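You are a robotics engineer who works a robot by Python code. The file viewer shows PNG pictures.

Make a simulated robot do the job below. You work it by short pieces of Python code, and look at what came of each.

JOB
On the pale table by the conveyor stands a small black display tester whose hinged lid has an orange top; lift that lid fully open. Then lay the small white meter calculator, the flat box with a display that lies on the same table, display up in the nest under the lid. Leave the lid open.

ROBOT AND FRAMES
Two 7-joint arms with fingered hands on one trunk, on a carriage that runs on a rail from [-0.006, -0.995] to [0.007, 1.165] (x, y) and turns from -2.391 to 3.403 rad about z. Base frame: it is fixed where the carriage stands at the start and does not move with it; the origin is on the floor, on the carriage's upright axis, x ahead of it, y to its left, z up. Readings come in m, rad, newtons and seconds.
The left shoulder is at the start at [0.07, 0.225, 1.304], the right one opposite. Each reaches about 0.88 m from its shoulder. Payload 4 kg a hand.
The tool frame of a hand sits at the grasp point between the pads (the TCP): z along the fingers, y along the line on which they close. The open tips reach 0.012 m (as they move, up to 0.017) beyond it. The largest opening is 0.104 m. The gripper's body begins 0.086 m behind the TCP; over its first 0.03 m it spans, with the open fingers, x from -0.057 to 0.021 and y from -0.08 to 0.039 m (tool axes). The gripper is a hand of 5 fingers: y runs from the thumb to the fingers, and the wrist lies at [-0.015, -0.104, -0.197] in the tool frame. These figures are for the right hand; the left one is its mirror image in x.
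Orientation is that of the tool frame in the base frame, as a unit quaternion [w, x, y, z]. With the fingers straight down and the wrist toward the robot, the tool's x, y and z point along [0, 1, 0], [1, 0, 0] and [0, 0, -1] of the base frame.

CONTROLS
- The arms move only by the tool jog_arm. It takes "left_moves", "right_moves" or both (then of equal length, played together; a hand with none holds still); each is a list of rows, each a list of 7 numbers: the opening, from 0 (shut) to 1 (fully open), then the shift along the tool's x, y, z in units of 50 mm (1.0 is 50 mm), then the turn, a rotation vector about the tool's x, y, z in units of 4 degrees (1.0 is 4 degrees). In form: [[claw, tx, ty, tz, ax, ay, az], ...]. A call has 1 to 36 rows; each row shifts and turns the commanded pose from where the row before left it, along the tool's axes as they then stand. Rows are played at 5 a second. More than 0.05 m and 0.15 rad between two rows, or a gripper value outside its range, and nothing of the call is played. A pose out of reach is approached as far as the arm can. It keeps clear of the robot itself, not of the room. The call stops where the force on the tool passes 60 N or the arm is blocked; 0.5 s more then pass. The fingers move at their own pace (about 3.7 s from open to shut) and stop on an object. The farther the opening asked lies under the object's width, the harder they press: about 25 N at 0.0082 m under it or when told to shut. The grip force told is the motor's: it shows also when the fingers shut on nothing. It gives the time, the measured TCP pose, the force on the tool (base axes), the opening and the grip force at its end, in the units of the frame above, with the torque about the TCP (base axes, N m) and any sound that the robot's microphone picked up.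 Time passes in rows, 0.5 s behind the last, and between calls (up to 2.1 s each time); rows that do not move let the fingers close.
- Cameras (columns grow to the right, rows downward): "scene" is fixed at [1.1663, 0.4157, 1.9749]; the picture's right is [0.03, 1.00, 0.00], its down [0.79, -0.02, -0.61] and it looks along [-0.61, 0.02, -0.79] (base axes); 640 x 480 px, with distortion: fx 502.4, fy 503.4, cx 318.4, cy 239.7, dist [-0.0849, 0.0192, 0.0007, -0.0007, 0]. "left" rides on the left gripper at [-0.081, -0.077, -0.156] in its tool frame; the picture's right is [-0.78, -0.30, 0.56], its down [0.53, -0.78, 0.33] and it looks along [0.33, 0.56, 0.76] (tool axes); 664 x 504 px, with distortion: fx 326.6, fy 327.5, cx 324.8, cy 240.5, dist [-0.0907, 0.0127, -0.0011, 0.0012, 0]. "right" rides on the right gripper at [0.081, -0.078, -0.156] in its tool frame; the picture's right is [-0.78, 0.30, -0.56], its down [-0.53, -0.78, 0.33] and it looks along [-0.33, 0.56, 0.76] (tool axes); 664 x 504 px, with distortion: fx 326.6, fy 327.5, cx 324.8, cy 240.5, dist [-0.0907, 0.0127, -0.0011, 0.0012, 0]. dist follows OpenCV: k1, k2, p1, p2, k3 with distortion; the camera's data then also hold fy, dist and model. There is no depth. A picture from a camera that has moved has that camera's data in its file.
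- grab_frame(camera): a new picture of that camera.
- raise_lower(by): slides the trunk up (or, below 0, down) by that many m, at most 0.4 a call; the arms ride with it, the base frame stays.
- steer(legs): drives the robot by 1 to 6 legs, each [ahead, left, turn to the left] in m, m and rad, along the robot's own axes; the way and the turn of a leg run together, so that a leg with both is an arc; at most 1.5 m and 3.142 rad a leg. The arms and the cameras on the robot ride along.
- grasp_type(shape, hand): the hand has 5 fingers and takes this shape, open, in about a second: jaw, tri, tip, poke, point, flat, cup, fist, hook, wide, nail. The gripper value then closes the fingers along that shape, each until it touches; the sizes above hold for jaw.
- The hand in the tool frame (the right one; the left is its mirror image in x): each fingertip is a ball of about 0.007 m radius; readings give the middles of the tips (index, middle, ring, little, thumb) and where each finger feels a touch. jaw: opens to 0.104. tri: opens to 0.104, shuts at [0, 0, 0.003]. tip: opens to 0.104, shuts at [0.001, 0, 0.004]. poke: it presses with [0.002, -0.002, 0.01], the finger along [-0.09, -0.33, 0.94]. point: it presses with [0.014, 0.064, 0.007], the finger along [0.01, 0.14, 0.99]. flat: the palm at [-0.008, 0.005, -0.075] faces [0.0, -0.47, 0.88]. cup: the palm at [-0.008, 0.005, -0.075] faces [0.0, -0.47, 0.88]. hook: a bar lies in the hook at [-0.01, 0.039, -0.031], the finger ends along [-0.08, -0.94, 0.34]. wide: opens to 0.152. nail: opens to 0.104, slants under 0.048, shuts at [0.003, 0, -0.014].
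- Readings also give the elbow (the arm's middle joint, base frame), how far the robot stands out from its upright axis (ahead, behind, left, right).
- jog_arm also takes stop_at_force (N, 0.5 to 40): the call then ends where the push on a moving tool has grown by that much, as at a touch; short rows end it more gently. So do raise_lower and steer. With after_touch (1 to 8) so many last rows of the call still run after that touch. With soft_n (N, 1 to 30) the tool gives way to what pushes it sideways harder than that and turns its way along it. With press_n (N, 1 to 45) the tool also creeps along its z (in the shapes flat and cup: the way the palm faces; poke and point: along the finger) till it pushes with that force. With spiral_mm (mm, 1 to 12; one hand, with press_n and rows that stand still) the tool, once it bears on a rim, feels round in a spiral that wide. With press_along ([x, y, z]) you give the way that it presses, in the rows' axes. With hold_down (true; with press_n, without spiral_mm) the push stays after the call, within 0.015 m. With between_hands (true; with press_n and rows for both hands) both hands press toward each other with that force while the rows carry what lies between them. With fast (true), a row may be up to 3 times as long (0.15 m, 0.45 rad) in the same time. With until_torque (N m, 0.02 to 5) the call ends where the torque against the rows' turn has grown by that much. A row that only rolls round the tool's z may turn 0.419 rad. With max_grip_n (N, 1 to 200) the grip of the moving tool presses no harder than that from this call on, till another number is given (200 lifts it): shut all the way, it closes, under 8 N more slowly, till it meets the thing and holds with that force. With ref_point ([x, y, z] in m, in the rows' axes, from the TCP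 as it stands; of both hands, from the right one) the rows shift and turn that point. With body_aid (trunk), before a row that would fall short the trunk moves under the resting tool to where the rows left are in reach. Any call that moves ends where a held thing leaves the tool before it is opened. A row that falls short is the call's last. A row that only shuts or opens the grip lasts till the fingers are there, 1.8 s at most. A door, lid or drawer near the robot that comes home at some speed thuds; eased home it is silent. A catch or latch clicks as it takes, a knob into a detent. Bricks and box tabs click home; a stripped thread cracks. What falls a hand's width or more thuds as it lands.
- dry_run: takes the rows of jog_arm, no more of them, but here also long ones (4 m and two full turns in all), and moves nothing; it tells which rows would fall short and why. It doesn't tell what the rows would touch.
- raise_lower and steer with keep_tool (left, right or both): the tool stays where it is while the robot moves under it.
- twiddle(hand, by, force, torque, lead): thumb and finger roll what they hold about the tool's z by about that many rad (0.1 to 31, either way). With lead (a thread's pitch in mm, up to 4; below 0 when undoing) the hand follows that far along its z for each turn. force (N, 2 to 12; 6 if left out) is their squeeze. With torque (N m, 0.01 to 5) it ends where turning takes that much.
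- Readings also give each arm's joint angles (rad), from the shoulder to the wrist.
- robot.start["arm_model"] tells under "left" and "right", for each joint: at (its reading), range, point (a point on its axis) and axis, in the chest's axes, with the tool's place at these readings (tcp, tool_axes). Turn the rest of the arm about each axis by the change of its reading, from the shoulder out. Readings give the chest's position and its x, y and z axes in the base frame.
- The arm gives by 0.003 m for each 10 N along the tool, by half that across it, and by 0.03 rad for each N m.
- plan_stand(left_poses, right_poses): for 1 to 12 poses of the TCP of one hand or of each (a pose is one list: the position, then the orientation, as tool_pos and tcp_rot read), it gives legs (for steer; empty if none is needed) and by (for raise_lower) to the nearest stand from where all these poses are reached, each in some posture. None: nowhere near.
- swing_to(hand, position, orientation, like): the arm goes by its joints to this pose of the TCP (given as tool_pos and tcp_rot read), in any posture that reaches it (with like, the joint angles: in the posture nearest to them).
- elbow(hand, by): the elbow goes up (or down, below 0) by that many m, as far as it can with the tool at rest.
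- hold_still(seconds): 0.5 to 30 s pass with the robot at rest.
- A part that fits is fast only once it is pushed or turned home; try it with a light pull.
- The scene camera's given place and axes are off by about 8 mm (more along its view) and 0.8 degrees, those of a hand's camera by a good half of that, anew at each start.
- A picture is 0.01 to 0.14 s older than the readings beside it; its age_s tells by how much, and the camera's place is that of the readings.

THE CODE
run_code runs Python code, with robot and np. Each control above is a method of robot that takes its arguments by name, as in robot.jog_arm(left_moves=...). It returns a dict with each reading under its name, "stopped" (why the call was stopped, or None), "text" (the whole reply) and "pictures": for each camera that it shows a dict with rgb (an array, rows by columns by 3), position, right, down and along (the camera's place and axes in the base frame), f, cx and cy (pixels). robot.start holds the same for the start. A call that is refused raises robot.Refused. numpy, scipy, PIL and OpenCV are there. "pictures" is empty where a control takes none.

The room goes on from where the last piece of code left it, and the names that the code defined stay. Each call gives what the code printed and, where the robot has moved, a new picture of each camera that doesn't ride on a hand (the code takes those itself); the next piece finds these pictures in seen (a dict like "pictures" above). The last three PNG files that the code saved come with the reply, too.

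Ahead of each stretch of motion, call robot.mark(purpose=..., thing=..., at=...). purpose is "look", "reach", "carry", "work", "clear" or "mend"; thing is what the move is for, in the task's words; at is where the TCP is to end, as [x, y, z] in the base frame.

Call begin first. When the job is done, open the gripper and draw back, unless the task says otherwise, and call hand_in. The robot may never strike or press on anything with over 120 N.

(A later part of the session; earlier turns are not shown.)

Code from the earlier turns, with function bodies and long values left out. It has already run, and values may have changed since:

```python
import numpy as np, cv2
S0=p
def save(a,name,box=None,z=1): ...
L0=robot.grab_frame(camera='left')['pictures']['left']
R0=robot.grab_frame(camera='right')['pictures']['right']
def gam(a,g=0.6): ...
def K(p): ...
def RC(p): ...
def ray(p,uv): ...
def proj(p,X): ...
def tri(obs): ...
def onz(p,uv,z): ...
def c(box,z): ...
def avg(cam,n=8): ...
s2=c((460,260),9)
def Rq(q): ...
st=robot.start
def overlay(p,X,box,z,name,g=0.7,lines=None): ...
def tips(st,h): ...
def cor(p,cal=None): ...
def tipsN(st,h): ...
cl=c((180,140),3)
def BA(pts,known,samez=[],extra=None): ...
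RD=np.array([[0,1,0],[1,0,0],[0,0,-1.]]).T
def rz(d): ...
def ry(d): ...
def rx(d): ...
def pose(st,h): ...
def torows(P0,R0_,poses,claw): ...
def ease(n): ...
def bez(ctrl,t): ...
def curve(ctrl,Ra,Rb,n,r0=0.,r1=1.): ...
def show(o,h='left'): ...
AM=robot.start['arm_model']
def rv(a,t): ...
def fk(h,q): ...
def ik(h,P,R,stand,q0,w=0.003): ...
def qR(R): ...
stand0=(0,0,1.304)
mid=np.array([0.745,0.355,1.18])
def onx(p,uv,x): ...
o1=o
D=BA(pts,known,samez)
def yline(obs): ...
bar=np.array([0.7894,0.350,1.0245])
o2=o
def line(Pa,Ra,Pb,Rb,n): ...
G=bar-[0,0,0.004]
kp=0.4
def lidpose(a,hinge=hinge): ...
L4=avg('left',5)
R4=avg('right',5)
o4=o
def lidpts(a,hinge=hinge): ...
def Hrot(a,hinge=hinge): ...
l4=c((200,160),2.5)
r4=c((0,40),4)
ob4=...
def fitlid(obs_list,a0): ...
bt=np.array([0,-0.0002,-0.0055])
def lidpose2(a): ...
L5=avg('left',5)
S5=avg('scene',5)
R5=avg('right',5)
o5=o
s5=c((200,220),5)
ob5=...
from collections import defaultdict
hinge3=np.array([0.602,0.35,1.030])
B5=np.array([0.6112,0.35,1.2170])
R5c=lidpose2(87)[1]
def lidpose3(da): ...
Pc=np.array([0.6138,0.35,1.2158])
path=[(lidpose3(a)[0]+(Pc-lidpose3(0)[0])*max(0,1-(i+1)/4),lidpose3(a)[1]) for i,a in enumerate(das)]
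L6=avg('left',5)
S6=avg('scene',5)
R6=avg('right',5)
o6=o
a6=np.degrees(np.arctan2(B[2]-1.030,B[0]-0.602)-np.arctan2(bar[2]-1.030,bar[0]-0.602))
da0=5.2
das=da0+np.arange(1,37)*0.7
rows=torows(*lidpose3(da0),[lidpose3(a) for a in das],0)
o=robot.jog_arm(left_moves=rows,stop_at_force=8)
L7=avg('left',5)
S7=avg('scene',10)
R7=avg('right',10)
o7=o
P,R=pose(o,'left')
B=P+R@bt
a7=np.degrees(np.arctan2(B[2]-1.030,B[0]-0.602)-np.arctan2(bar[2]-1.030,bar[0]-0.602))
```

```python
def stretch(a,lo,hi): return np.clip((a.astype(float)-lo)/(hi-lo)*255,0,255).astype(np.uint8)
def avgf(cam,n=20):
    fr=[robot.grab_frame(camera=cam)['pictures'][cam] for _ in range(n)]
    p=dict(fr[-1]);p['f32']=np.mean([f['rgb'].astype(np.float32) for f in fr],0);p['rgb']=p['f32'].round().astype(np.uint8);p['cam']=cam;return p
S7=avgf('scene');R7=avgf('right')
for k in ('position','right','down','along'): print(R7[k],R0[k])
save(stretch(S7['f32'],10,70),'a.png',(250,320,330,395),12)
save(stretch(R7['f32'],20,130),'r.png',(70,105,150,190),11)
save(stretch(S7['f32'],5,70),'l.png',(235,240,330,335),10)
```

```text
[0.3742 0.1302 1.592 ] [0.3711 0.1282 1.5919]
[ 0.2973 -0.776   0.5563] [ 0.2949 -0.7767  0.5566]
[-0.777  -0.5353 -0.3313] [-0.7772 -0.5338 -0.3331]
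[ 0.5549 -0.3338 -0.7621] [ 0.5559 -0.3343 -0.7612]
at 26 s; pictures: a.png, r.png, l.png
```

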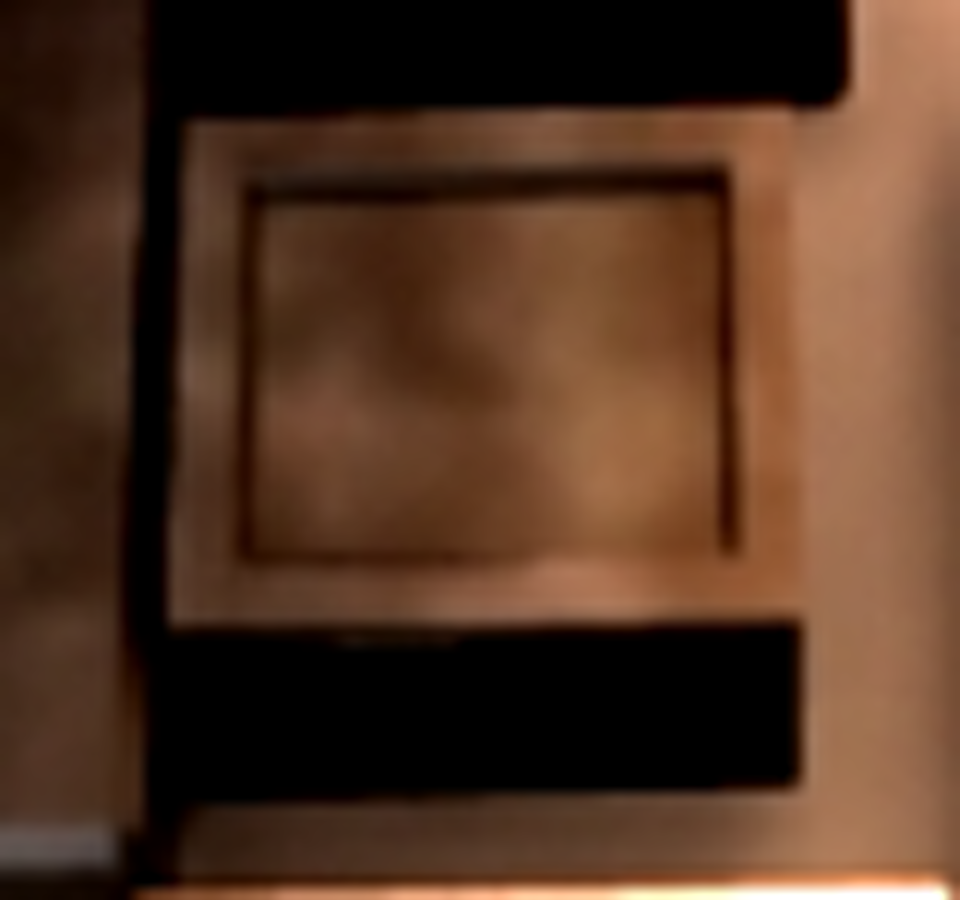

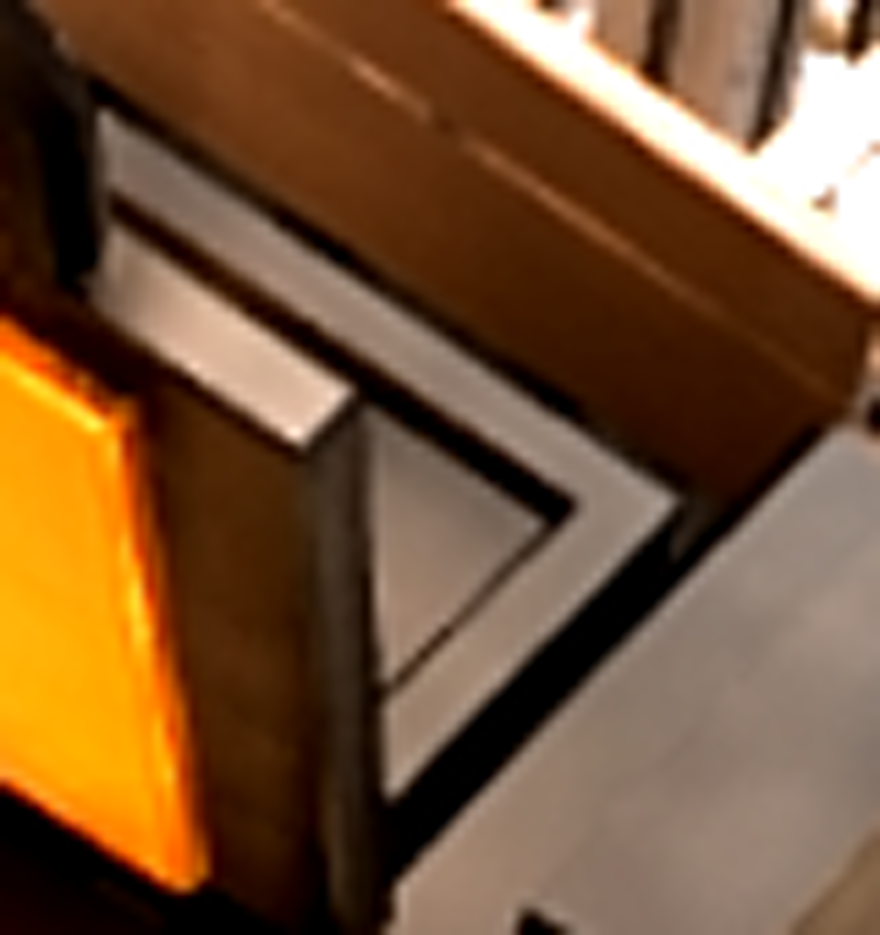

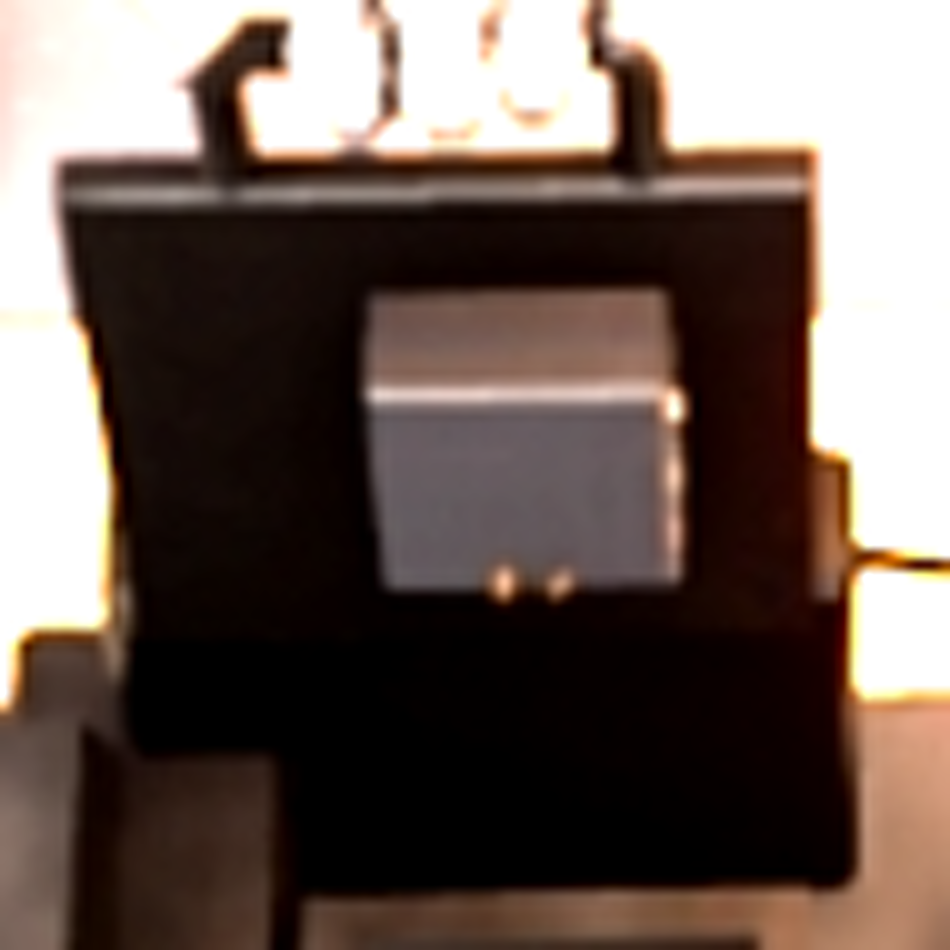

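```python
print(np.array([p['position'] for p in (R0,R4,R5,R6,R7)]));print(np.array([p['along'] for p in (R0,R4,R5,R6,R7)]))
print(np.array([x['right_tool_pos'] for x in (st,o1,o2,o4,o5,o6,o7)]))
print(np.array([x['right_joint angles'] for x in (st,o1,o2,o4,o5,o6,o7)]))
print(np.array([x['chest position'] for x in (st,o1,o2,o4,o5,o6,o7)]))
s7=c((250,320),12);r7=c((70,105),11);s7b=c((235,240),10)
Sc=cor(S0)
print(tri([(Sc,s7(237,566)),(cor(R0),r7(580,503))]),tri([(Sc,s7(163,630)),(cor(R0),r7(683,498))]))
b=onz(Sc,s7(803,785),0.878);print(b,onx(Sc,s7(803,620),b[0]))
for z in (0.925,):
    C=np.array([onz(Sc,s7(*q),z) for q in [(240,175),(735,163),(744,555),(236,566)]]);print(C,C.mean(0),np.linalg.norm(C-np.roll(C,1,0),axis=1))
    C=np.array([onz(Sc,s7(*q),z) for q in [(182,117),(795,102),(805,620),(163,632)]]);print(C,C.mean(0),np.linalg.norm(C-np.roll(C,1,0),axis=1))
# lid block
b=onx(Sc,s7b(370,293),0.608);b2=onx(Sc,s7b(668,288),0.608);print(b,b2)
t=onz(Sc,s7b(365,398),b[2]+0.003);print(t,onz(Sc,s7b(680,395),b[2]+0.003),onx(Sc,s7b(385,592),t[0]+0.005))
print('step',tri([(Sc,c((200,210),5)(302,893)),(cor(R0),r7(850,415))]))
C=np.array([onz(Sc,s2(*q),0.89) for q in [(375,396),(583,620),(390,750),(186,520)]]);print(C,C.mean(0),np.linalg.norm(C-np.roll(C,1,0),axis=1))
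save(S7['rgb'],'a.png',(470,295,535,355),15)
```

```text
[[0.3711 0.1282 1.5919]
 [0.3724 0.1293 1.5914]
 [0.3728 0.1298 1.5913]
 [0.3733 0.1293 1.5916]
 [0.3742 0.1302 1.592 ]]
[[ 0.5559 -0.3343 -0.7612]
 [ 0.5547 -0.3323 -0.7627]
 [ 0.5546 -0.3326 -0.7627]
 [ 0.5549 -0.3347 -0.7615]
 [ 0.5549 -0.3338 -0.7621]]
[[0.4497 0.0489 1.4365]
 [0.4497 0.0491 1.4365]
 [0.4497 0.0489 1.4365]
 [0.4493 0.047  1.4367]
 [0.4497 0.0475 1.4366]
 [0.4506 0.0497 1.4357]
 [0.4512 0.0475 1.4355]]
[[ 2.358  0.197 -1.457  1.545 -1.433  1.714 -1.777]
 [ 2.358  0.197 -1.457  1.545 -1.435  1.714 -1.777]
 [ 2.358  0.197 -1.457  1.545 -1.435  1.714 -1.777]
 [ 2.36   0.197 -1.457  1.543 -1.433  1.714 -1.777]
 [ 2.36   0.197 -1.457  1.543 -1.433  1.714 -1.777]
 [ 2.36   0.197 -1.457  1.543 -1.433  1.714 -1.777]
 [ 2.36   0.197 -1.457  1.543 -1.433  1.714 -1.777]]
[[ 0.0008 -0.      1.3043]
 [ 0.0008  0.0002  1.3047]
 [ 0.0008 -0.      1.3047]
 [ 0.0001 -0.0004  1.3031]
 [ 0.0005  0.      1.303 ]
 [ 0.001   0.0003  1.3028]
 [ 0.0023 -0.0003  1.3021]]
(array([0.7312, 0.3258, 0.9616]), [array([ 0.2, -0.1]), array([0.2, 0.1])]) (array([0.7432, 0.3135, 0.9627]), [array([ 0.4, -0.2]), array([0.5, 0.2])])
[0.7426 0.4261 0.878 ] [0.7426 0.4263 0.9574]
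[[0.6356 0.3205 0.925 ]
 [0.6357 0.416  0.925 ]
 [0.7161 0.416  0.925 ]
 [0.7157 0.3219 0.925 ]] [0.6758 0.3686 0.925 ] [0.0801 0.0955 0.0804 0.0941]
[[0.6228 0.3089 0.925 ]
 [0.623  0.428  0.925 ]
 [0.7292 0.427  0.925 ]
 [0.7283 0.3088 0.925 ]] [0.6758 0.3682 0.925 ] [0.1054 0.1191 0.1062 0.1182]
[0.608  0.3415 1.1528] [0.608  0.4005 1.152 ]
[0.6346 0.3414 1.1558] [0.6357 0.4027 1.1558] [0.6396 0.3407 1.0907]
step (array([0.7786, 0.3058, 0.9601]), [array([-0.6,  0.2]), array([-0.7, -0.2])])
[[0.553  0.8964 0.89  ]
 [0.6244 0.937  0.89  ]
 [0.6602 0.8741 0.89  ]
 [0.5897 0.8341 0.89  ]] [0.6068 0.8854 0.89  ] [0.0723 0.0821 0.0724 0.0811]
at 26 s; pictures: a.png
```

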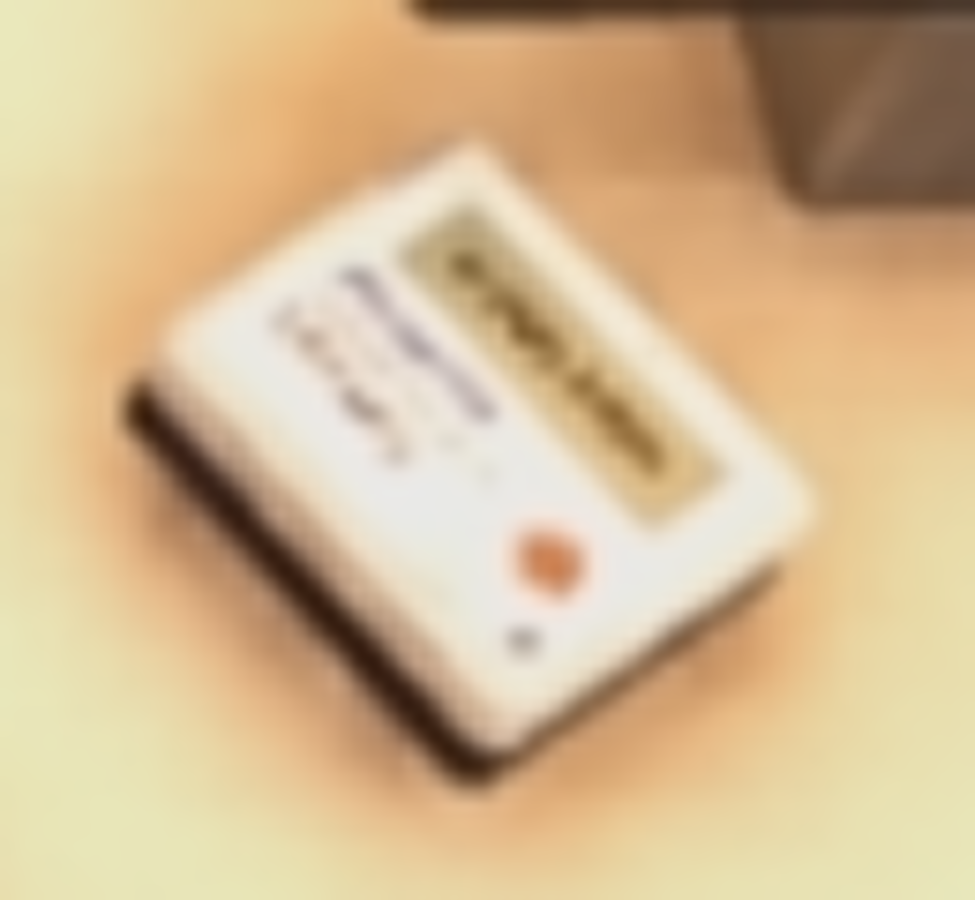

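```python
C=np.array([onz(Sc,s7(*q),0.961) for q in [(240,175),(735,163),(744,555),(236,566)]]);print(C,C.mean(0),np.linalg.norm(C-np.roll(C,1,0),axis=1));NEST=C
print('board',tri([(Sc,(417,441)),(cor(L0),(422/1.5,96/1.5))]))
print('post',[onz(cor(L0),cl(*q),z) for q,z in [((222,805),0.93),((352,752),0.93),((222,805),0.953),((352,742),0.953)]])
def fkJ(h,q):
    m=AM[h];R=np.eye(3);t=np.zeros(3);J=[];A=[]
    for i in range(7):
        p=np.array(m['point'][i]);J.append(R@p+t);A.append(R@np.array(m['axis'][i]));Ri=rv(m['axis'][i],q[i]-m['at'][i]);t=t+R@(p-Ri@p);R=R@Ri
    P=R@m['tcp']+t;J=np.array(J);A=np.array(A)
    return P,R@np.array(m['tool_axes']).T,J,np.vstack([np.cross(A,P-J).T,A.T])
def follow(h,q,poses,stand):
    y,th,z=stand;C=np.array([0.006*y,y,z]);Rc=rz(th);lo,hi=np.array(AM[h]['range']).T;out=[];q=np.array(q,float)
    for P,R in poses:
        Pc=Rc.T@(P-C);Rt=Rc.T@R
        for it in range(6):
            p,r_,J,Jac=fkJ(h,q);E=Rt@r_.T;e=np.r_[Pc-p,0.5*np.array([E[2,1]-E[1,2],E[0,2]-E[2,0],E[1,0]-E[0,1]])]
            if np.linalg.norm(e)<5e-4: break
            q=np.clip(q+Jac.T@np.linalg.solve(Jac@Jac.T+1e-4*np.eye(6),e*(0.5 if it==0 else 1)),lo,hi)
        out.append((q.copy(),np.linalg.norm(e),J@Rc.T+C))
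    return out
res=follow('left',o1['left_joint angles'],line(mid,RD,G,RD,10)+[lidpose2(a) for a in np.arange(3,94,3)],stand0)
print(res[9][0],res[25][0],o4['left_joint angles'],res[-1][0],o7['left_joint angles'],res[-1][2][3],o7['left_elbow'],sep='\n')
```

```text
[[0.6538 0.3238 0.961 ]
 [0.6539 0.4161 0.961 ]
 [0.7315 0.4161 0.961 ]
 [0.7311 0.3251 0.961 ]] [0.6926 0.3703 0.961 ] [0.0774 0.0923 0.0777 0.0909]
board (array([0.9804, 0.5279, 1.2617]), [array([-23.2,   3.4]), array([-14.1,   9.3])])
post [array([0.5161, 1.0196, 0.93  ]), array([0.5107, 0.8782, 0.93  ]), array([0.5102, 0.997 , 0.953 ]), array([0.5115, 0.8586, 0.953 ])]
[ 1.2876  0.5181 -1.118   0.6704  1.1048 -0.9221  0.1226]
[ 1.2573  0.9323 -1.0597  1.47    0.8734 -0.9332  0.5742]
[1.255, 0.939, -1.065, 1.478, 0.871, -0.923, 0.567]
[ 1.0237  1.4048 -0.9539  2.1451  0.4781 -0.8032  1.124 ]
[0.979, 1.398, -0.923, 2.14, 0.445, -0.789, 1.114]
[0.1377 0.5577 1.2763]
[0.1383, 0.558, 1.2715]
at 26 s; pictures: none, as the robot has not moved
```

```python
o_,d=ray(Sc,(417,441));ts=np.arange(0.3,1.0,0.05);X=o_+ts[:,None]*d
for x_,u in zip(X,proj(cor(L0),X)): print(x_,u)
overlay(cor(L0),X,(0,0,664,504),1.5,'l.png',0.8)
def boxd(p,lo,hi): return np.linalg.norm(np.maximum(0,np.maximum(np.array(lo)-p,p-np.array(hi))),axis=-1)
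LID=[([0.58,0.281,1.03],[0.617,0.43,1.183]),([0.585,0.31,1.18],[0.602,0.40,1.224]),([0.60,0.341,1.09],[0.65,0.403,1.157])]
def armclear(J):
    t=np.linspace(0,1,14)[:,None];seg=J[3]*(1-t)+J[5]*t
    return min(boxd(seg,*b).min() for b in LID)-0.045
def Rg(psi,roll): return rz(psi)@rx(roll)@RD   # roll>0 leans the hand toward tool -x (camera side of the left hand)
print(Rg(0,15)[:,2])
P7,R7t=pose(o7,'left');q7=np.array(o7['left_joint angles'])
def simulate(stand,Pret,Rret,roll=14,verbose=False):
    ret=curve([P7,P7-0.05*R7t[:,2]+[0,0,0.02],Pret],R7t,Rret,8,0.3,1)
    r0=follow('left',q7,ret,stand0);q=r0[-1][0]
    y,th,z=stand
    Pa=rz(th)@Pret+[0.006*y,y,z-1.304];Ra=rz(th)@Rret
    Pk=np.array([0.611,0.878,0.888]);Rk=Rg(29.5,roll);Pn=np.array([0.70,0.370,0.974]);Rn=Rg(90,roll)
    a=curve([Pa,Pk+[0,0,0.2],Pk],Ra,Rk,10,0,0.8)
    b=curve([Pk,Pk+[0.08,-0.08,0.25],[0.76,0.5,1.2],[0.75,0.37,1.15],Pn],Rk,Rn,18,0.1,0.75)
    r1=follow('left',q,a+b,stand)
    err=max(r_[1] for r_ in r0+r1);cl_=min(armclear(r_[2]) for r_ in r1)
    lo,hi=np.array(AM['left']['range']).T;mg=min(np.minimum(r_[0]-lo,hi-r_[0]).min() for r_ in r1)
    if verbose:
        for (P,R),r_ in zip(ret+a+b,r0+r1): print(P,r_[0].round(2),round(r_[1],4),r_[2][3],round(armclear(r_[2]),3))
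    return err,cl_,mg
Pret=np.array([0.56,0.42,1.27]);Rret=rz(15)@ry(-25)@RD
out=[]
for y in (0.2,0.3,0.4,0.5):
    for th in (-20,-35,-50,-65):
        for z in (1.304,1.43):
            e,cl_,mg=simulate((y,th,z),Pret,Rret)
            if e<0.003: print(y,th,z,round(cl_,3),round(mg,2))
```

```text
[1.0922 0.4742 1.6947] [  39.9328 -247.4139]
[1.0796 0.4837 1.6472] [  82.7252 -179.614 ]
[1.067  0.4932 1.5998] [ 113.8136 -131.2474]
[1.0543 0.5027 1.5524] [139.7282 -91.3956]
[1.0417 0.5122 1.5049] [162.822  -56.0658]
[1.0291 0.5217 1.4575] [183.9547 -23.7781]
[1.0165 0.5312 1.41  ] [203.4578   6.0391]
[1.0039 0.5407 1.3626] [221.4849  33.6417]
[0.9913 0.5502 1.3151] [238.1371  59.1864]
[0.9787 0.5597 1.2677] [253.5043  82.8055]
[0.9661 0.5692 1.2202] [267.6764 104.6288]
[0.9535 0.5787 1.1728] [280.7441 124.7875]
[0.9409 0.5882 1.1254] [292.797  143.4121]
[0.9283 0.5977 1.0779] [303.9218 160.6293]
[ 0.      0.2588 -0.9659]
0.3 -35 1.43 -0.02 0.1
at 26 s; pictures: l.png
```

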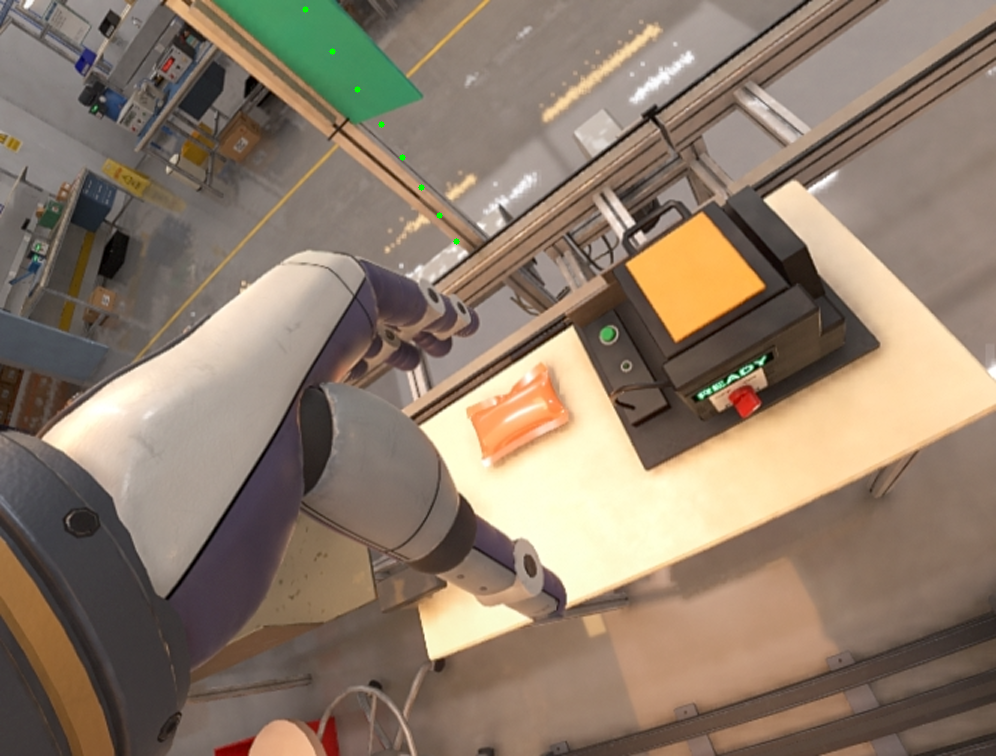

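```python
def simulate(stand,Pret,Rret,roll=-10,verbose=False):
    ret=curve([P7,P7-0.05*R7t[:,2]+[0,0,0.02],Pret],R7t,Rret,10,0.3,1)
    r0=follow('left',q7,ret,stand0);q=r0[-1][0]
    y,th,z=stand
    Pa=rz(th)@Pret+[0.006*y,y,z-1.304];Ra=rz(th)@Rret
    Pk=np.array([0.608,0.883,0.886]);Rk=Rg(-150.5,roll);Pn=np.array([0.695,0.370,0.974]);Rn=Rg(-90,roll)
    a=curve([Pa,Pk+[0,0,0.2],Pk],Ra,Rk,14,0,0.8)
    b=curve([Pk,Pk+[0.03,-0.03,0.2],[0.72,0.55,1.05],[0.71,0.37,1.06],Pn],Rk,Rn,18,0.1,0.75)
    r1=follow('left',q,a+b,stand)
    err=max(r_[1] for r_ in r0+r1);cl_=min(armclear(r_[2]) for r_ in r1)
    lo,hi=np.array(AM['left']['range']).T;M=np.array([np.minimum(r_[0]-lo,hi-r_[0]) for r_ in r1]).min(0)
    if verbose:
        for (P,R),r_ in zip(ret+a+b,r0+r1): print(P,r_[0].round(2),round(r_[1],4),r_[2][3],round(armclear(r_[2]),3))
    return err,cl_,M
for Pret,Rret in ((np.array([0.52,0.52,1.27]),rz(0)@ry(-15)@RD),(np.array([0.45,0.6,1.2]),rz(-20)@ry(-5)@RD)):
  print(Pret)
  for y in (0.6,0.7,0.8):
    for th in (-25,-45,-65):
        e,cl_,M=simulate((y,th,1.304),Pret,Rret)
        print(y,th,round(e,3),round(cl_,3),M.round(2))
```

```text
[0.52 0.52 1.27]
0.6 -25 0.032 0.049 [1.59 0.33 1.37 0.   0.64 0.1  0.68]
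0.6 -45 0.0 0.073 [1.68 0.73 0.92 0.75 0.48 0.31 0.53]
0.6 -65 0.0 0.073 [1.29 0.42 0.09 0.73 0.46 0.27 0.38]
0.7 -25 1.328 0.023 [0. 0. 0. 0. 0. 0. 0.]
0.7 -45 0.0 0.073 [1.64 0.76 1.09 0.56 0.5  0.38 0.79]
0.7 -65 0.0 0.073 [1.58 0.49 0.27 0.73 0.45 0.4  0.55]
0.8 -25 1.537 0.127 [0. 0. 0. 0. 0. 0. 0.]
0.8 -45 1.569 -0.009 [0. 0. 0. 0. 0. 0. 0.]
0.8 -65 0.0 0.073 [1.59 0.59 0.56 0.66 0.42 0.53 0.74]
[0.45 0.6  1.2 ]
0.6 -25 0.032 0.05 [1.58 0.33 1.54 0.   0.64 0.05 0.69]
0.6 -45 0.0 0.073 [1.78 0.74 1.12 0.97 0.43 0.35 0.53]
0.6 -65 0.0 0.073 [1.56 0.46 0.05 0.98 0.34 0.38 0.26]
0.7 -25 1.42 0.103 [0.   0.   1.17 0.   0.   0.   0.  ]
0.7 -45 0.0 0.073 [1.7  0.75 1.29 0.56 0.46 0.38 0.8 ]
0.7 -65 0.0 0.073 [1.8  0.52 0.43 1.02 0.32 0.5  0.47]
0.8 -25 1.537 0.145 [0. 0. 0. 0. 0. 0. 0.]
0.8 -45 1.274 0.011 [0.   0.   0.   0.   0.54 0.   0.  ]
0.8 -65 0.0 0.073 [1.72 0.59 0.75 0.66 0.36 0.61 0.71]
at 26 s; pictures: none, as the robot has not moved
```

```python
Pk=np.array([0.608,0.883,0.886]);Rk=Rg(-150.5,-10);Pn=np.array([0.695,0.370,0.974]);Rn=Rg(-90,-10)
print(robot.plan_stand(left_poses=[[*map(float,Pk),*qR(Rk)],[*map(float,Pn),*qR(Rn)]])['text'])
robot.mark(purpose='clear',thing="tester's lid",at=[0.45,0.55,1.24])
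o=robot.jog_arm(left_moves=[[0.033/0.104,0,0,0,0,0,0]]);show(o);print(o.get('left_touch'));print([(k,o[k]) for k in o if k not in st])
o8=o
R8=avgf('right',4);S8=avgf('scene',4)
overlay(cor(dict(R7,rgb=R8['rgb'])),lidpts(a7,hinge3),(0,40,220,290),4,'r.png',0.6,[Hrot(a7,hinge3)])
overlay(cor(S8),lidpts(a7,hinge3),(200,210,400,420),5,'a.png',0.5,[Hrot(a7,hinge3)])
```

```text
legs: [[0.0031, 0.5948, 0.0], [0.0, 0.0, -1.047]]
by: -0.2
{'stopped': None, 'time': 27.3, 'left_tool_pos': [0.5966, 0.3512, 1.213], 'left_tcp_rot': [0.222, 0.675, 0.663, 0.235], 'left_contact_force': [0.4, 0.1, -1.1], 'left_torque': [-0.01, 0.01, -0.01], 'left_gripper_width': 0.0333, 'left_gripper_force': 0.1, 'left_joint angles': [0.981, 1.396, -0.923, 2.138, 0.449, -0.791, 1.11], 'left_elbow': [0.1369, 0.5591, 1.2712], 'chest position': [-0.0001, 0.0004, 1.3034]}
None
[('left_mean force', [1.45, -0.31, -1.28]), ('right_mean force', [-0.07, 0.15, 0.09]), ("left joints allow a turn about the tool's z of", [0.349, -2.094])]
at 27 s; pictures: scene, r.png, a.png
```

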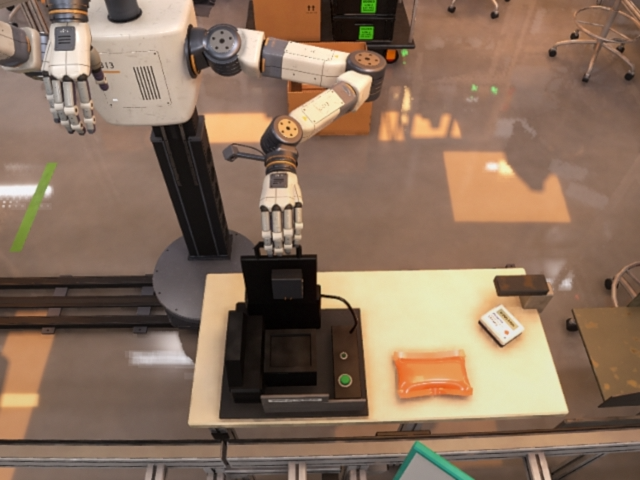

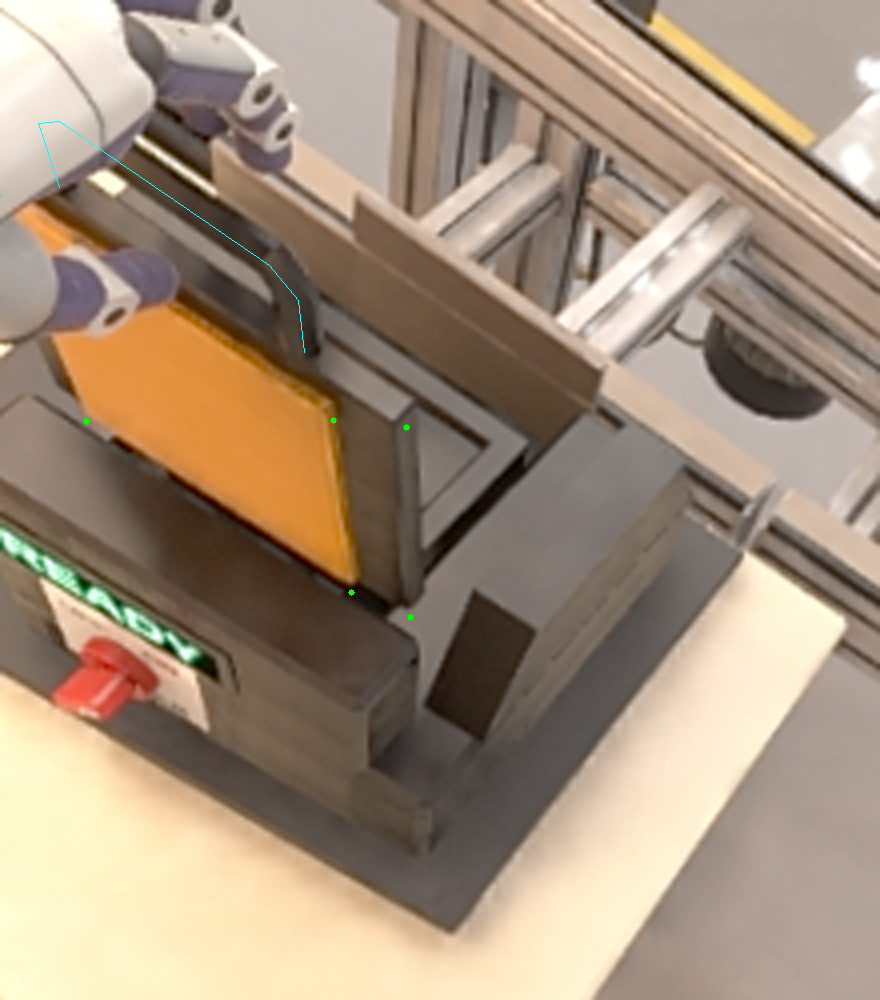

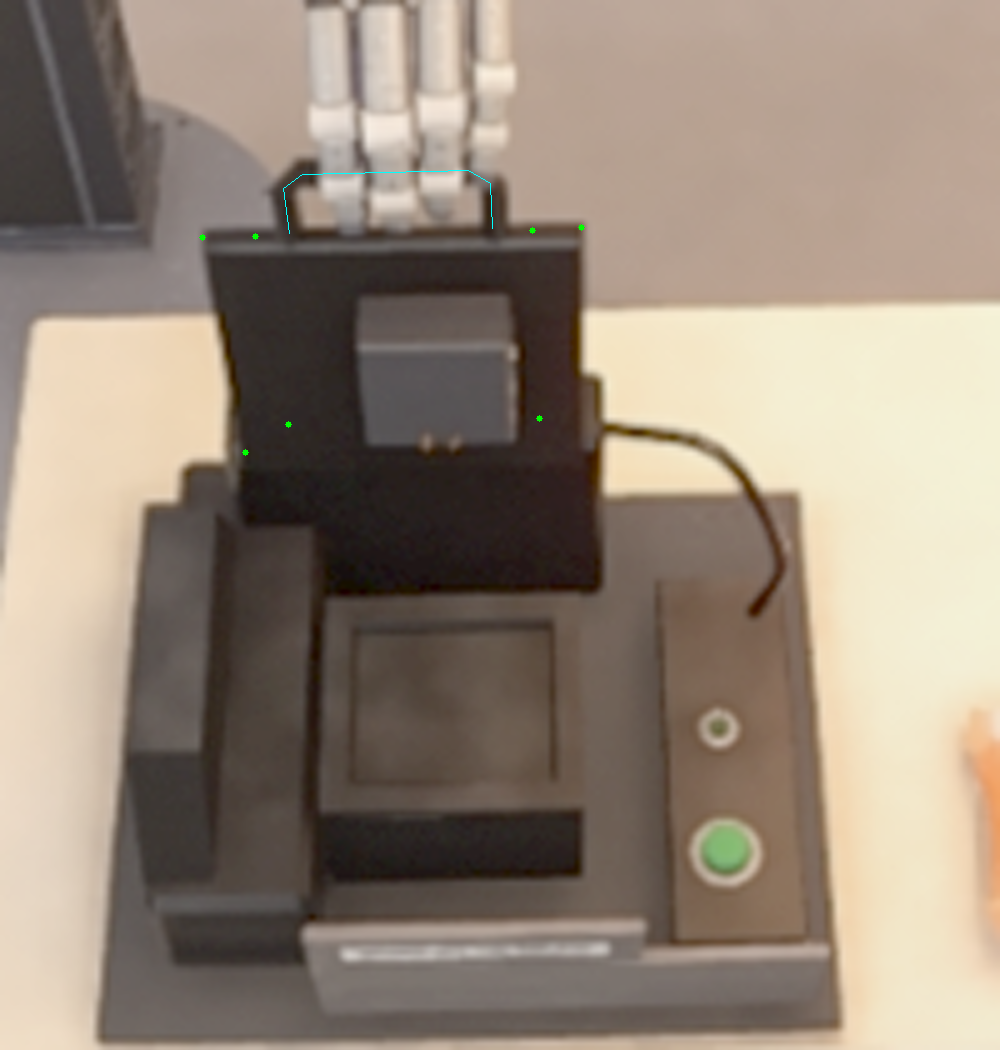

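```python
Pret=np.array([0.39,0.53,1.27]);Rret=rz(-45)@RD
print(simulate((0.7,-50,1.304),Pret,Rret,verbose=True))
P,R=pose(o8,'left')
path=curve([P,P-0.07*R[:,2]+[0,0,0.015],[0.52,0.40,1.28],Pret],R,Rret,16,0.1,1)
claw=np.r_[[0.033/0.104]*3,np.linspace(0.4,1,9),[1]*4]
rows=torows(P,R,path,claw);A=np.array(rows);print(np.linalg.norm(A[:,1:4],axis=1).max(),np.radians(4*np.linalg.norm(A[:,4:],axis=1).max()))
t=robot.dry_run(left_moves=rows)['text'];print(t)
if t.startswith('every'):
    robot.mark(purpose='clear',thing="tester's lid",at=Pret.tolist())
    o=robot.jog_arm(left_moves=rows);show(o);o9=o
```

```text
[0.595  0.3507 1.2181] [ 0.99  1.4  -0.92  2.14  0.47 -0.8   1.1 ] 0.0 [0.1375 0.5575 1.2742] 0.167
[0.5816 0.3567 1.2325] [ 1.01  1.46 -0.9   2.18  0.52 -0.79  1.08] 0.0002 [0.1227 0.561  1.2854] 0.185
[0.5578 0.3731 1.2468] [ 1.01  1.57 -0.89  2.22  0.6  -0.74  1.08] 0.0 [0.0892 0.5651 1.3068] 0.213
[0.5275 0.3981 1.2573] [ 1.01  1.74 -0.88  2.22  0.83 -0.59  0.91] 0.0001 [0.0423 0.5629 1.3364] 0.245
[0.4943 0.428  1.2639] [ 0.86  1.9  -0.73  2.1   1.64 -0.49  0.14] 0.0004 [0.0062 0.5511 1.379 ] 0.28
[0.4617 0.459  1.2677] [ 0.96  1.9  -0.75  1.95  2.08 -0.77 -0.4 ] 0.0005 [-0.0015  0.551   1.372 ] 0.313
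[0.4326 0.4874 1.2694] [ 0.99  1.87 -0.72  1.79  2.2  -1.07 -0.62] 0.0001 [0.0063 0.5541 1.3642] 0.339
[0.4097 0.5102 1.27  ] [ 0.97  1.82 -0.66  1.68  2.22 -1.3  -0.74] 0.0 [0.0185 0.5572 1.3586] 0.357
[0.395  0.5249 1.27  ] [ 0.95  1.79 -0.61  1.6   2.2  -1.45 -0.81] 0.0 [0.0286 0.5594 1.354 ] 0.367
[0.39 0.53 1.27] [ 0.94  1.78 -0.59  1.58  2.19 -1.5  -0.83] 0.0002 [0.0324 0.5601 1.3521] 0.37
[0.6597 0.745  1.2659] [ 0.94  1.79 -0.61  1.58  2.21 -1.5  -0.85] 0.0001 [0.4518 1.037  1.3536] 0.462
[0.6563 0.7541 1.2537] [ 0.95  1.81 -0.67  1.58  2.25 -1.49 -0.93] 0.0 [0.4459 1.0417 1.3573] 0.462
[0.651  0.7683 1.2337] [ 0.96  1.85 -0.76  1.58  2.3  -1.49 -1.05] 0.0 [0.4387 1.0472 1.361 ] 0.461
[0.6443 0.7862 1.2064] [ 0.97  1.87 -0.87  1.58  2.35 -1.5  -1.21] 0.0 [0.4326 1.0517 1.3635] 0.459
[0.6368 0.8061 1.1726] [ 0.97  1.89 -0.98  1.57  2.37 -1.52 -1.38] 0.0 [0.4299 1.0538 1.3638] 0.456
[0.6293 0.8261 1.1336] [ 0.96  1.88 -1.09  1.55  2.38 -1.54 -1.56] 0.0 [0.432  1.0526 1.3615] 0.451
[0.6225 0.8443 1.091 ] [ 0.93  1.85 -1.19  1.53  2.36 -1.55 -1.74] 0.0 [0.4394 1.0477 1.3557] 0.445
[0.6169 0.8594 1.047 ] [ 0.9   1.8  -1.27  1.49  2.32 -1.55 -1.91] 0.0 [0.4511 1.0391 1.3457] 0.437
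[0.6127 0.8704 1.0041] [ 0.86  1.74 -1.33  1.44  2.28 -1.55 -2.05] 0.0 [0.4651 1.0275 1.3316] 0.43
[0.6101 0.8774 0.965 ] [ 0.82  1.67 -1.38  1.39  2.23 -1.53 -2.16] 0.0 [0.478  1.0148 1.3154] 0.424
[0.6087 0.8811 0.9319] [ 0.79  1.62 -1.43  1.34  2.25 -1.47 -2.21] 0.0 [0.4854 1.0064 1.3036] 0.427
[0.6081 0.8826 0.9068] [ 0.76  1.58 -1.46  1.29  2.26 -1.42 -2.25] 0.0 [0.4913 0.9986 1.2923] 0.428
[0.608  0.883  0.8913] [ 0.75  1.55 -1.48  1.26  2.27 -1.4  -2.27] 0.0002 [0.495  0.9932 1.2843] 0.429
[0.608 0.883 0.886] [ 0.74  1.53 -1.48  1.25  2.28 -1.39 -2.28] 0.0 [0.4962 0.9912 1.2813] 0.429
[0.6087 0.8822 0.8906] [ 0.75  1.54 -1.48  1.25  2.27 -1.4  -2.27] 0.0 [0.4955 0.9924 1.2833] 0.428
[0.611  0.8792 0.9042] [ 0.77  1.56 -1.46  1.28  2.26 -1.43 -2.25] 0.0002 [0.4934 0.9956 1.2886] 0.426
[0.6154 0.8719 0.9255] [ 0.8   1.58 -1.43  1.3   2.24 -1.47 -2.2 ] 0.0 [0.4911 0.9991 1.2946] 0.42
[0.6223 0.8569 0.952 ] [ 0.84  1.59 -1.38  1.32  2.23 -1.53 -2.12] 0.0 [0.4896 1.001  1.2989] 0.41
[0.6318 0.8315 0.9793] [ 0.89  1.59 -1.33  1.33  2.24 -1.55 -1.98] 0.0 [0.4901 1.0005 1.3004] 0.399
[0.6432 0.7958 1.0032] [ 0.94  1.56 -1.28  1.33  2.25 -1.55 -1.81] 0.0 [0.4951 0.9938 1.2963] 0.38
[0.6553 0.7517 1.0218] [ 0.99  1.51 -1.23  1.32  2.24 -1.53 -1.62] 0.0 [0.504  0.9807 1.2883] 0.354
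[0.6672 0.7022 1.0347] [ 1.04  1.44 -1.19  1.31  2.21 -1.47 -1.42] 0.0 [0.5151 0.9619 1.2787] 0.324
[0.6781 0.6496 1.0427] [ 1.09  1.36 -1.18  1.29  2.17 -1.39 -1.23] 0.0 [0.5266 0.9385 1.2691] 0.29
[0.6875 0.5963 1.0463] [ 1.13  1.27 -1.18  1.27  2.1  -1.3  -1.04] 0.0 [0.5371 0.9116 1.2605] 0.253
[0.6949 0.5443 1.0462] [ 1.17  1.18 -1.19  1.24  2.02 -1.2  -0.85] 0.0 [0.5458 0.8824 1.2535] 0.215
[0.7002 0.4953 1.0428] [ 1.2   1.09 -1.21  1.21  1.94 -1.11 -0.68] 0.0 [0.5519 0.8522 1.2479] 0.176
[0.7031 0.4514 1.0359] [ 1.23  0.96 -1.23  1.09  1.9  -1.11 -0.67] 0.0 [0.5558 0.8091 1.241 ] 0.145
[0.7035 0.4145 1.0251] [ 1.25  0.85 -1.24  0.97  1.88 -1.1  -0.69] 0.0 [0.5545 0.7705 1.2352] 0.121
[0.7016 0.3874 1.0099] [ 1.25  0.75 -1.24  0.86  1.88 -1.09 -0.72] 0.0 [0.5499 0.7405 1.2286] 0.096
[0.6983 0.3736 0.9921] [ 1.24  0.7  -1.24  0.8   1.88 -1.07 -0.74] 0.0003 [0.5451 0.7243 1.221 ] 0.081
[0.6958 0.3702 0.9787] [ 1.22  0.68 -1.24  0.78  1.88 -1.05 -0.76] 0.0001 [0.5424 0.7194 1.215 ] 0.075
[0.695 0.37  0.974] [ 1.21  0.68 -1.24  0.77  1.88 -1.04 -0.77] 0.0 [0.5417 0.7187 1.2128] 0.073
(np.float64(0.0004975440254293738), np.float64(0.07342748804536783), array([1.7142, 0.6804, 1.0846, 0.7395, 0.4859, 0.4548, 0.7204]))
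0.5864189525815109 0.1084352473880564
every row is in reach
left fingertips at the last pose, as now bent (base frame): [[0.4, 0.508, 1.261], [0.412, 0.52, 1.261], [0.424, 0.531, 1.265], [0.436, 0.541, 1.277], [0.37, 0.546, 1.261]]
{'stopped': None, 'time': 31.0, 'left_tool_pos': [0.3863, 0.5289, 1.2648], 'left_tcp_rot': [0.011, 0.922, 0.388, -0.003], 'left_contact_force': [0.4, 0.3, -0.1], 'left_torque': [0.03, 0.02, -0.01], 'left_gripper_width': 0.1039, 'left_gripper_force': 0.2, 'left_joint angles': [1.147, 1.754, -0.759, 1.587, 2.168, -1.524, -0.799], 'left_elbow': [0.0338, 0.5618, 1.3348], 'chest position': [-0.0003, 0.0004, 1.3034]}
at 31 s; pictures: scene
```

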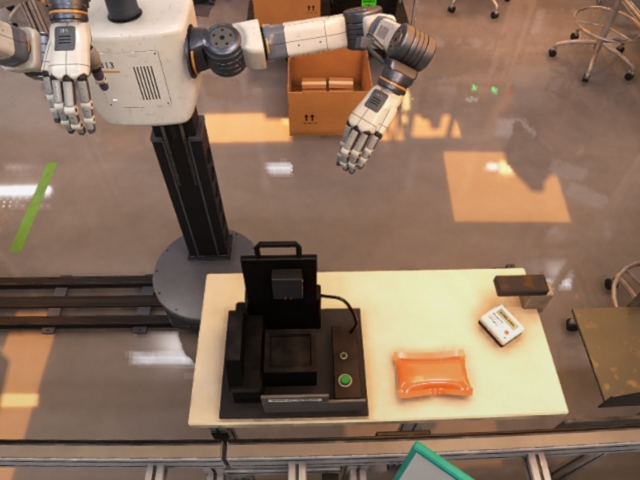

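```python
L9=avgf('left',5);S9=avgf('scene',20)
robot.mark(purpose='reach',thing='white meter calculator',at=Pk.tolist())
o=robot.steer(legs=[[-0.303,0.656,-0.873]]);print(o['text']);o10=o
L10=avgf('left',8);R10=avgf('right',8)
save(gam(L9['rgb'],0.9),'a.png',None,1.5);save(gam(L10['rgb'],0.9),'l.png',None,1.5);save(gam(R10['rgb'],0.9),'r.png',None,1.5)
```

```text
time: 35.5
left_tool_pos: [0.6587, 0.7268, 1.2636]
left_tcp_rot: [0.008, 0.999, -0.044, -0.007]
left_contact_force: [0.4, -0.5, 0.2]
left_torque: [0.0, -0.03, 0.03]
left_gripper_width: 0.1039
left_gripper_force: 0.0
left_shape: jaw
left_fingertips: [[-0.0064, 0.0587, 0.0027], [0.0106, 0.0587, 0.0038], [0.0279, 0.0607, -0.001], [0.0434, 0.0569, -0.0187], [-0.0007, -0.0606, 0.0018]]
left_joint angles: [1.147, 1.752, -0.759, 1.585, 2.166, -1.524, -0.799]
left_elbow: [0.46, 1.0197, 1.3347]
right_tool_pos: [0.327, 0.3741, 1.4377]
right_tcp_rot: [0.0, 0.942, 0.337, -0.001]
right_contact_force: [0.0, 0.4, 0.4]
right_torque: [0.02, 0.01, 0.02]
right_gripper_width: 0.1036
right_gripper_force: 0.0
right_shape: jaw
right_fingertips: [[0.0062, 0.0577, 0.0038], [-0.0111, 0.059, 0.0033], [-0.0282, 0.059, 0.0005], [-0.0441, 0.0573, -0.0195], [0.0001, -0.0594, 0.0018]]
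right_joint angles: [2.36, 0.197, -1.457, 1.543, -1.433, 1.714, -1.777]
right_elbow: [-0.0158, 0.2793, 1.5438]
trunk travel left (down, up): [-0.798, 0.142]
robot x, y, heading: [0.0034, 0.6912, -0.885]
stands out: [1.546, 0.615, 0.671, 1.314]
chest position: [0.0044, 0.6903, 1.3028]
chest axes: [[0.6346, -0.7729, -0.0003], [0.7729, 0.6346, -0.0001], [0.0003, -0.0002, 1.0]]
cut short: leg 1
at 36 s; pictures: scene, a.png, l.png, r.png
```

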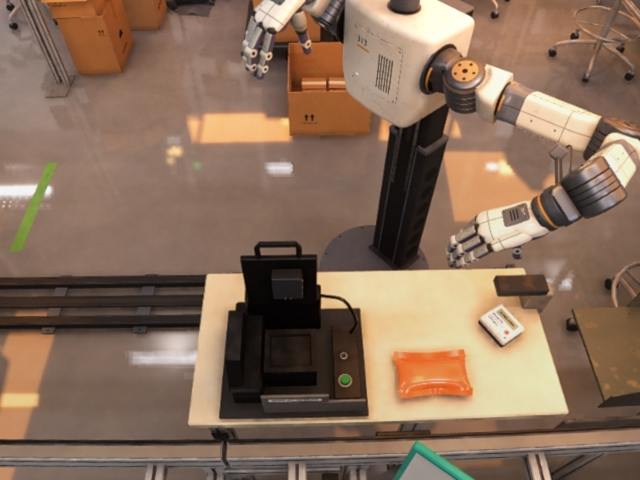

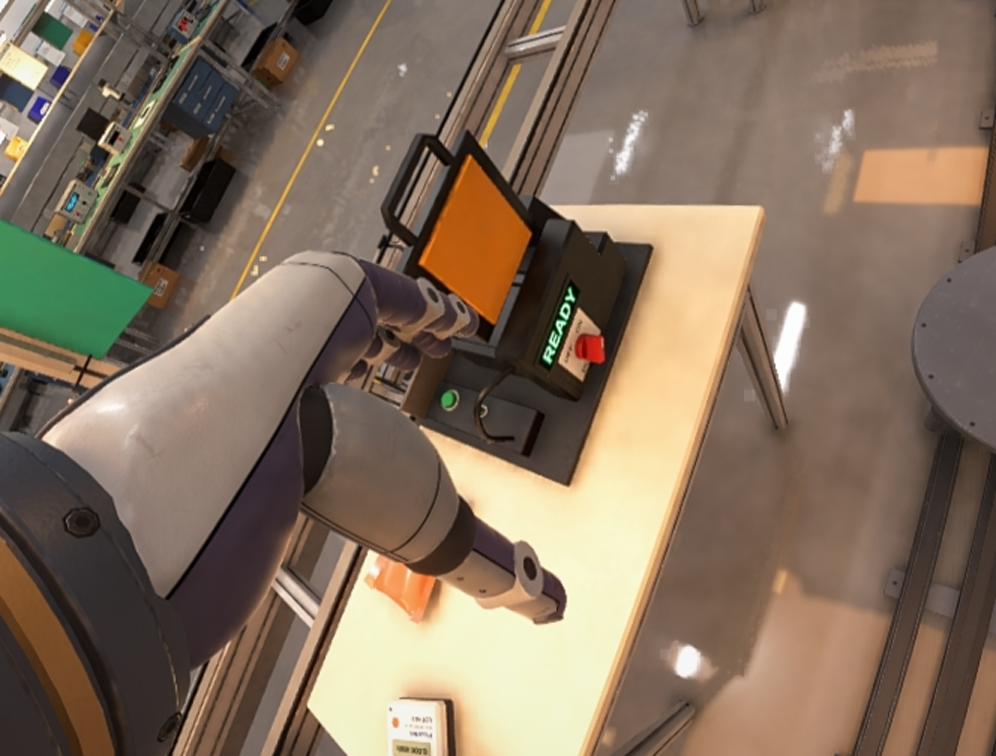

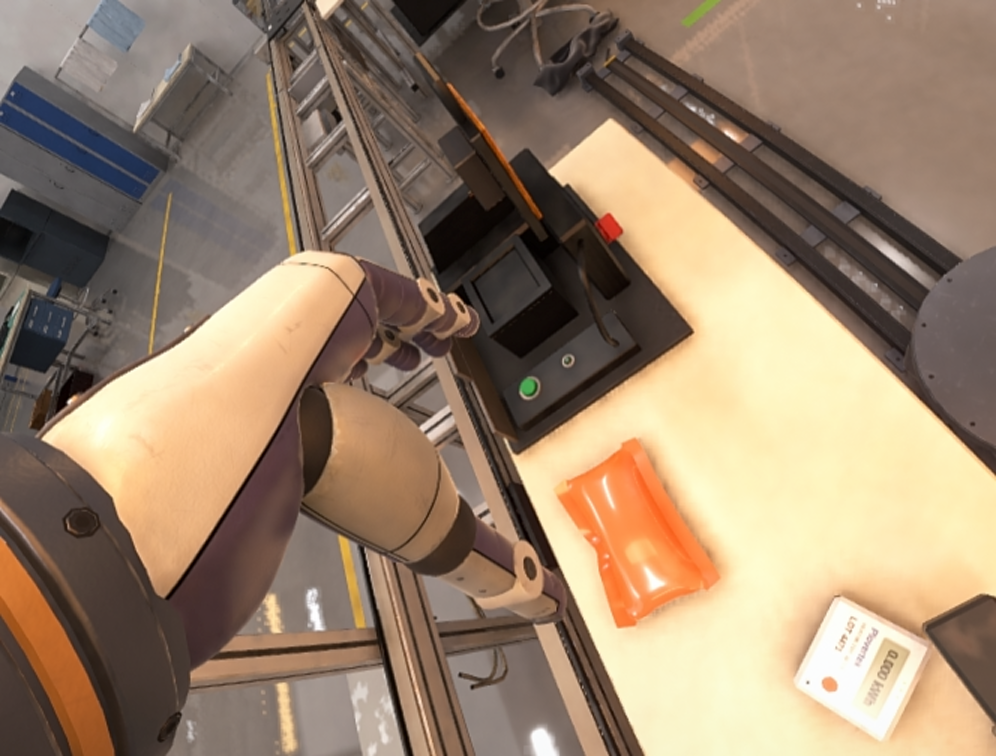

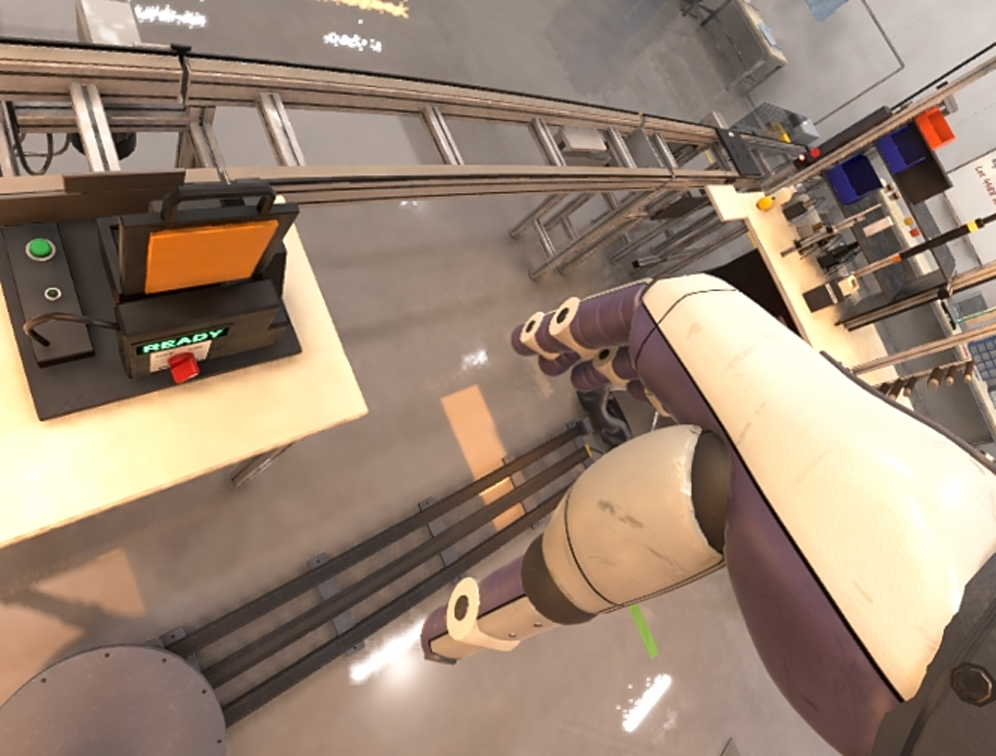

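```python
save(gam(L10['rgb'],1.6),'l.png',(515,380,664,504),7)
save(stretch(L10['f32'],5,110),'r.png',(285,130,405,250),8)
save(gam(L9['rgb'],1.4),'a.png',(245,454,315,504),14)
```

```text
at 36 s; pictures: l.png, r.png, a.png
```

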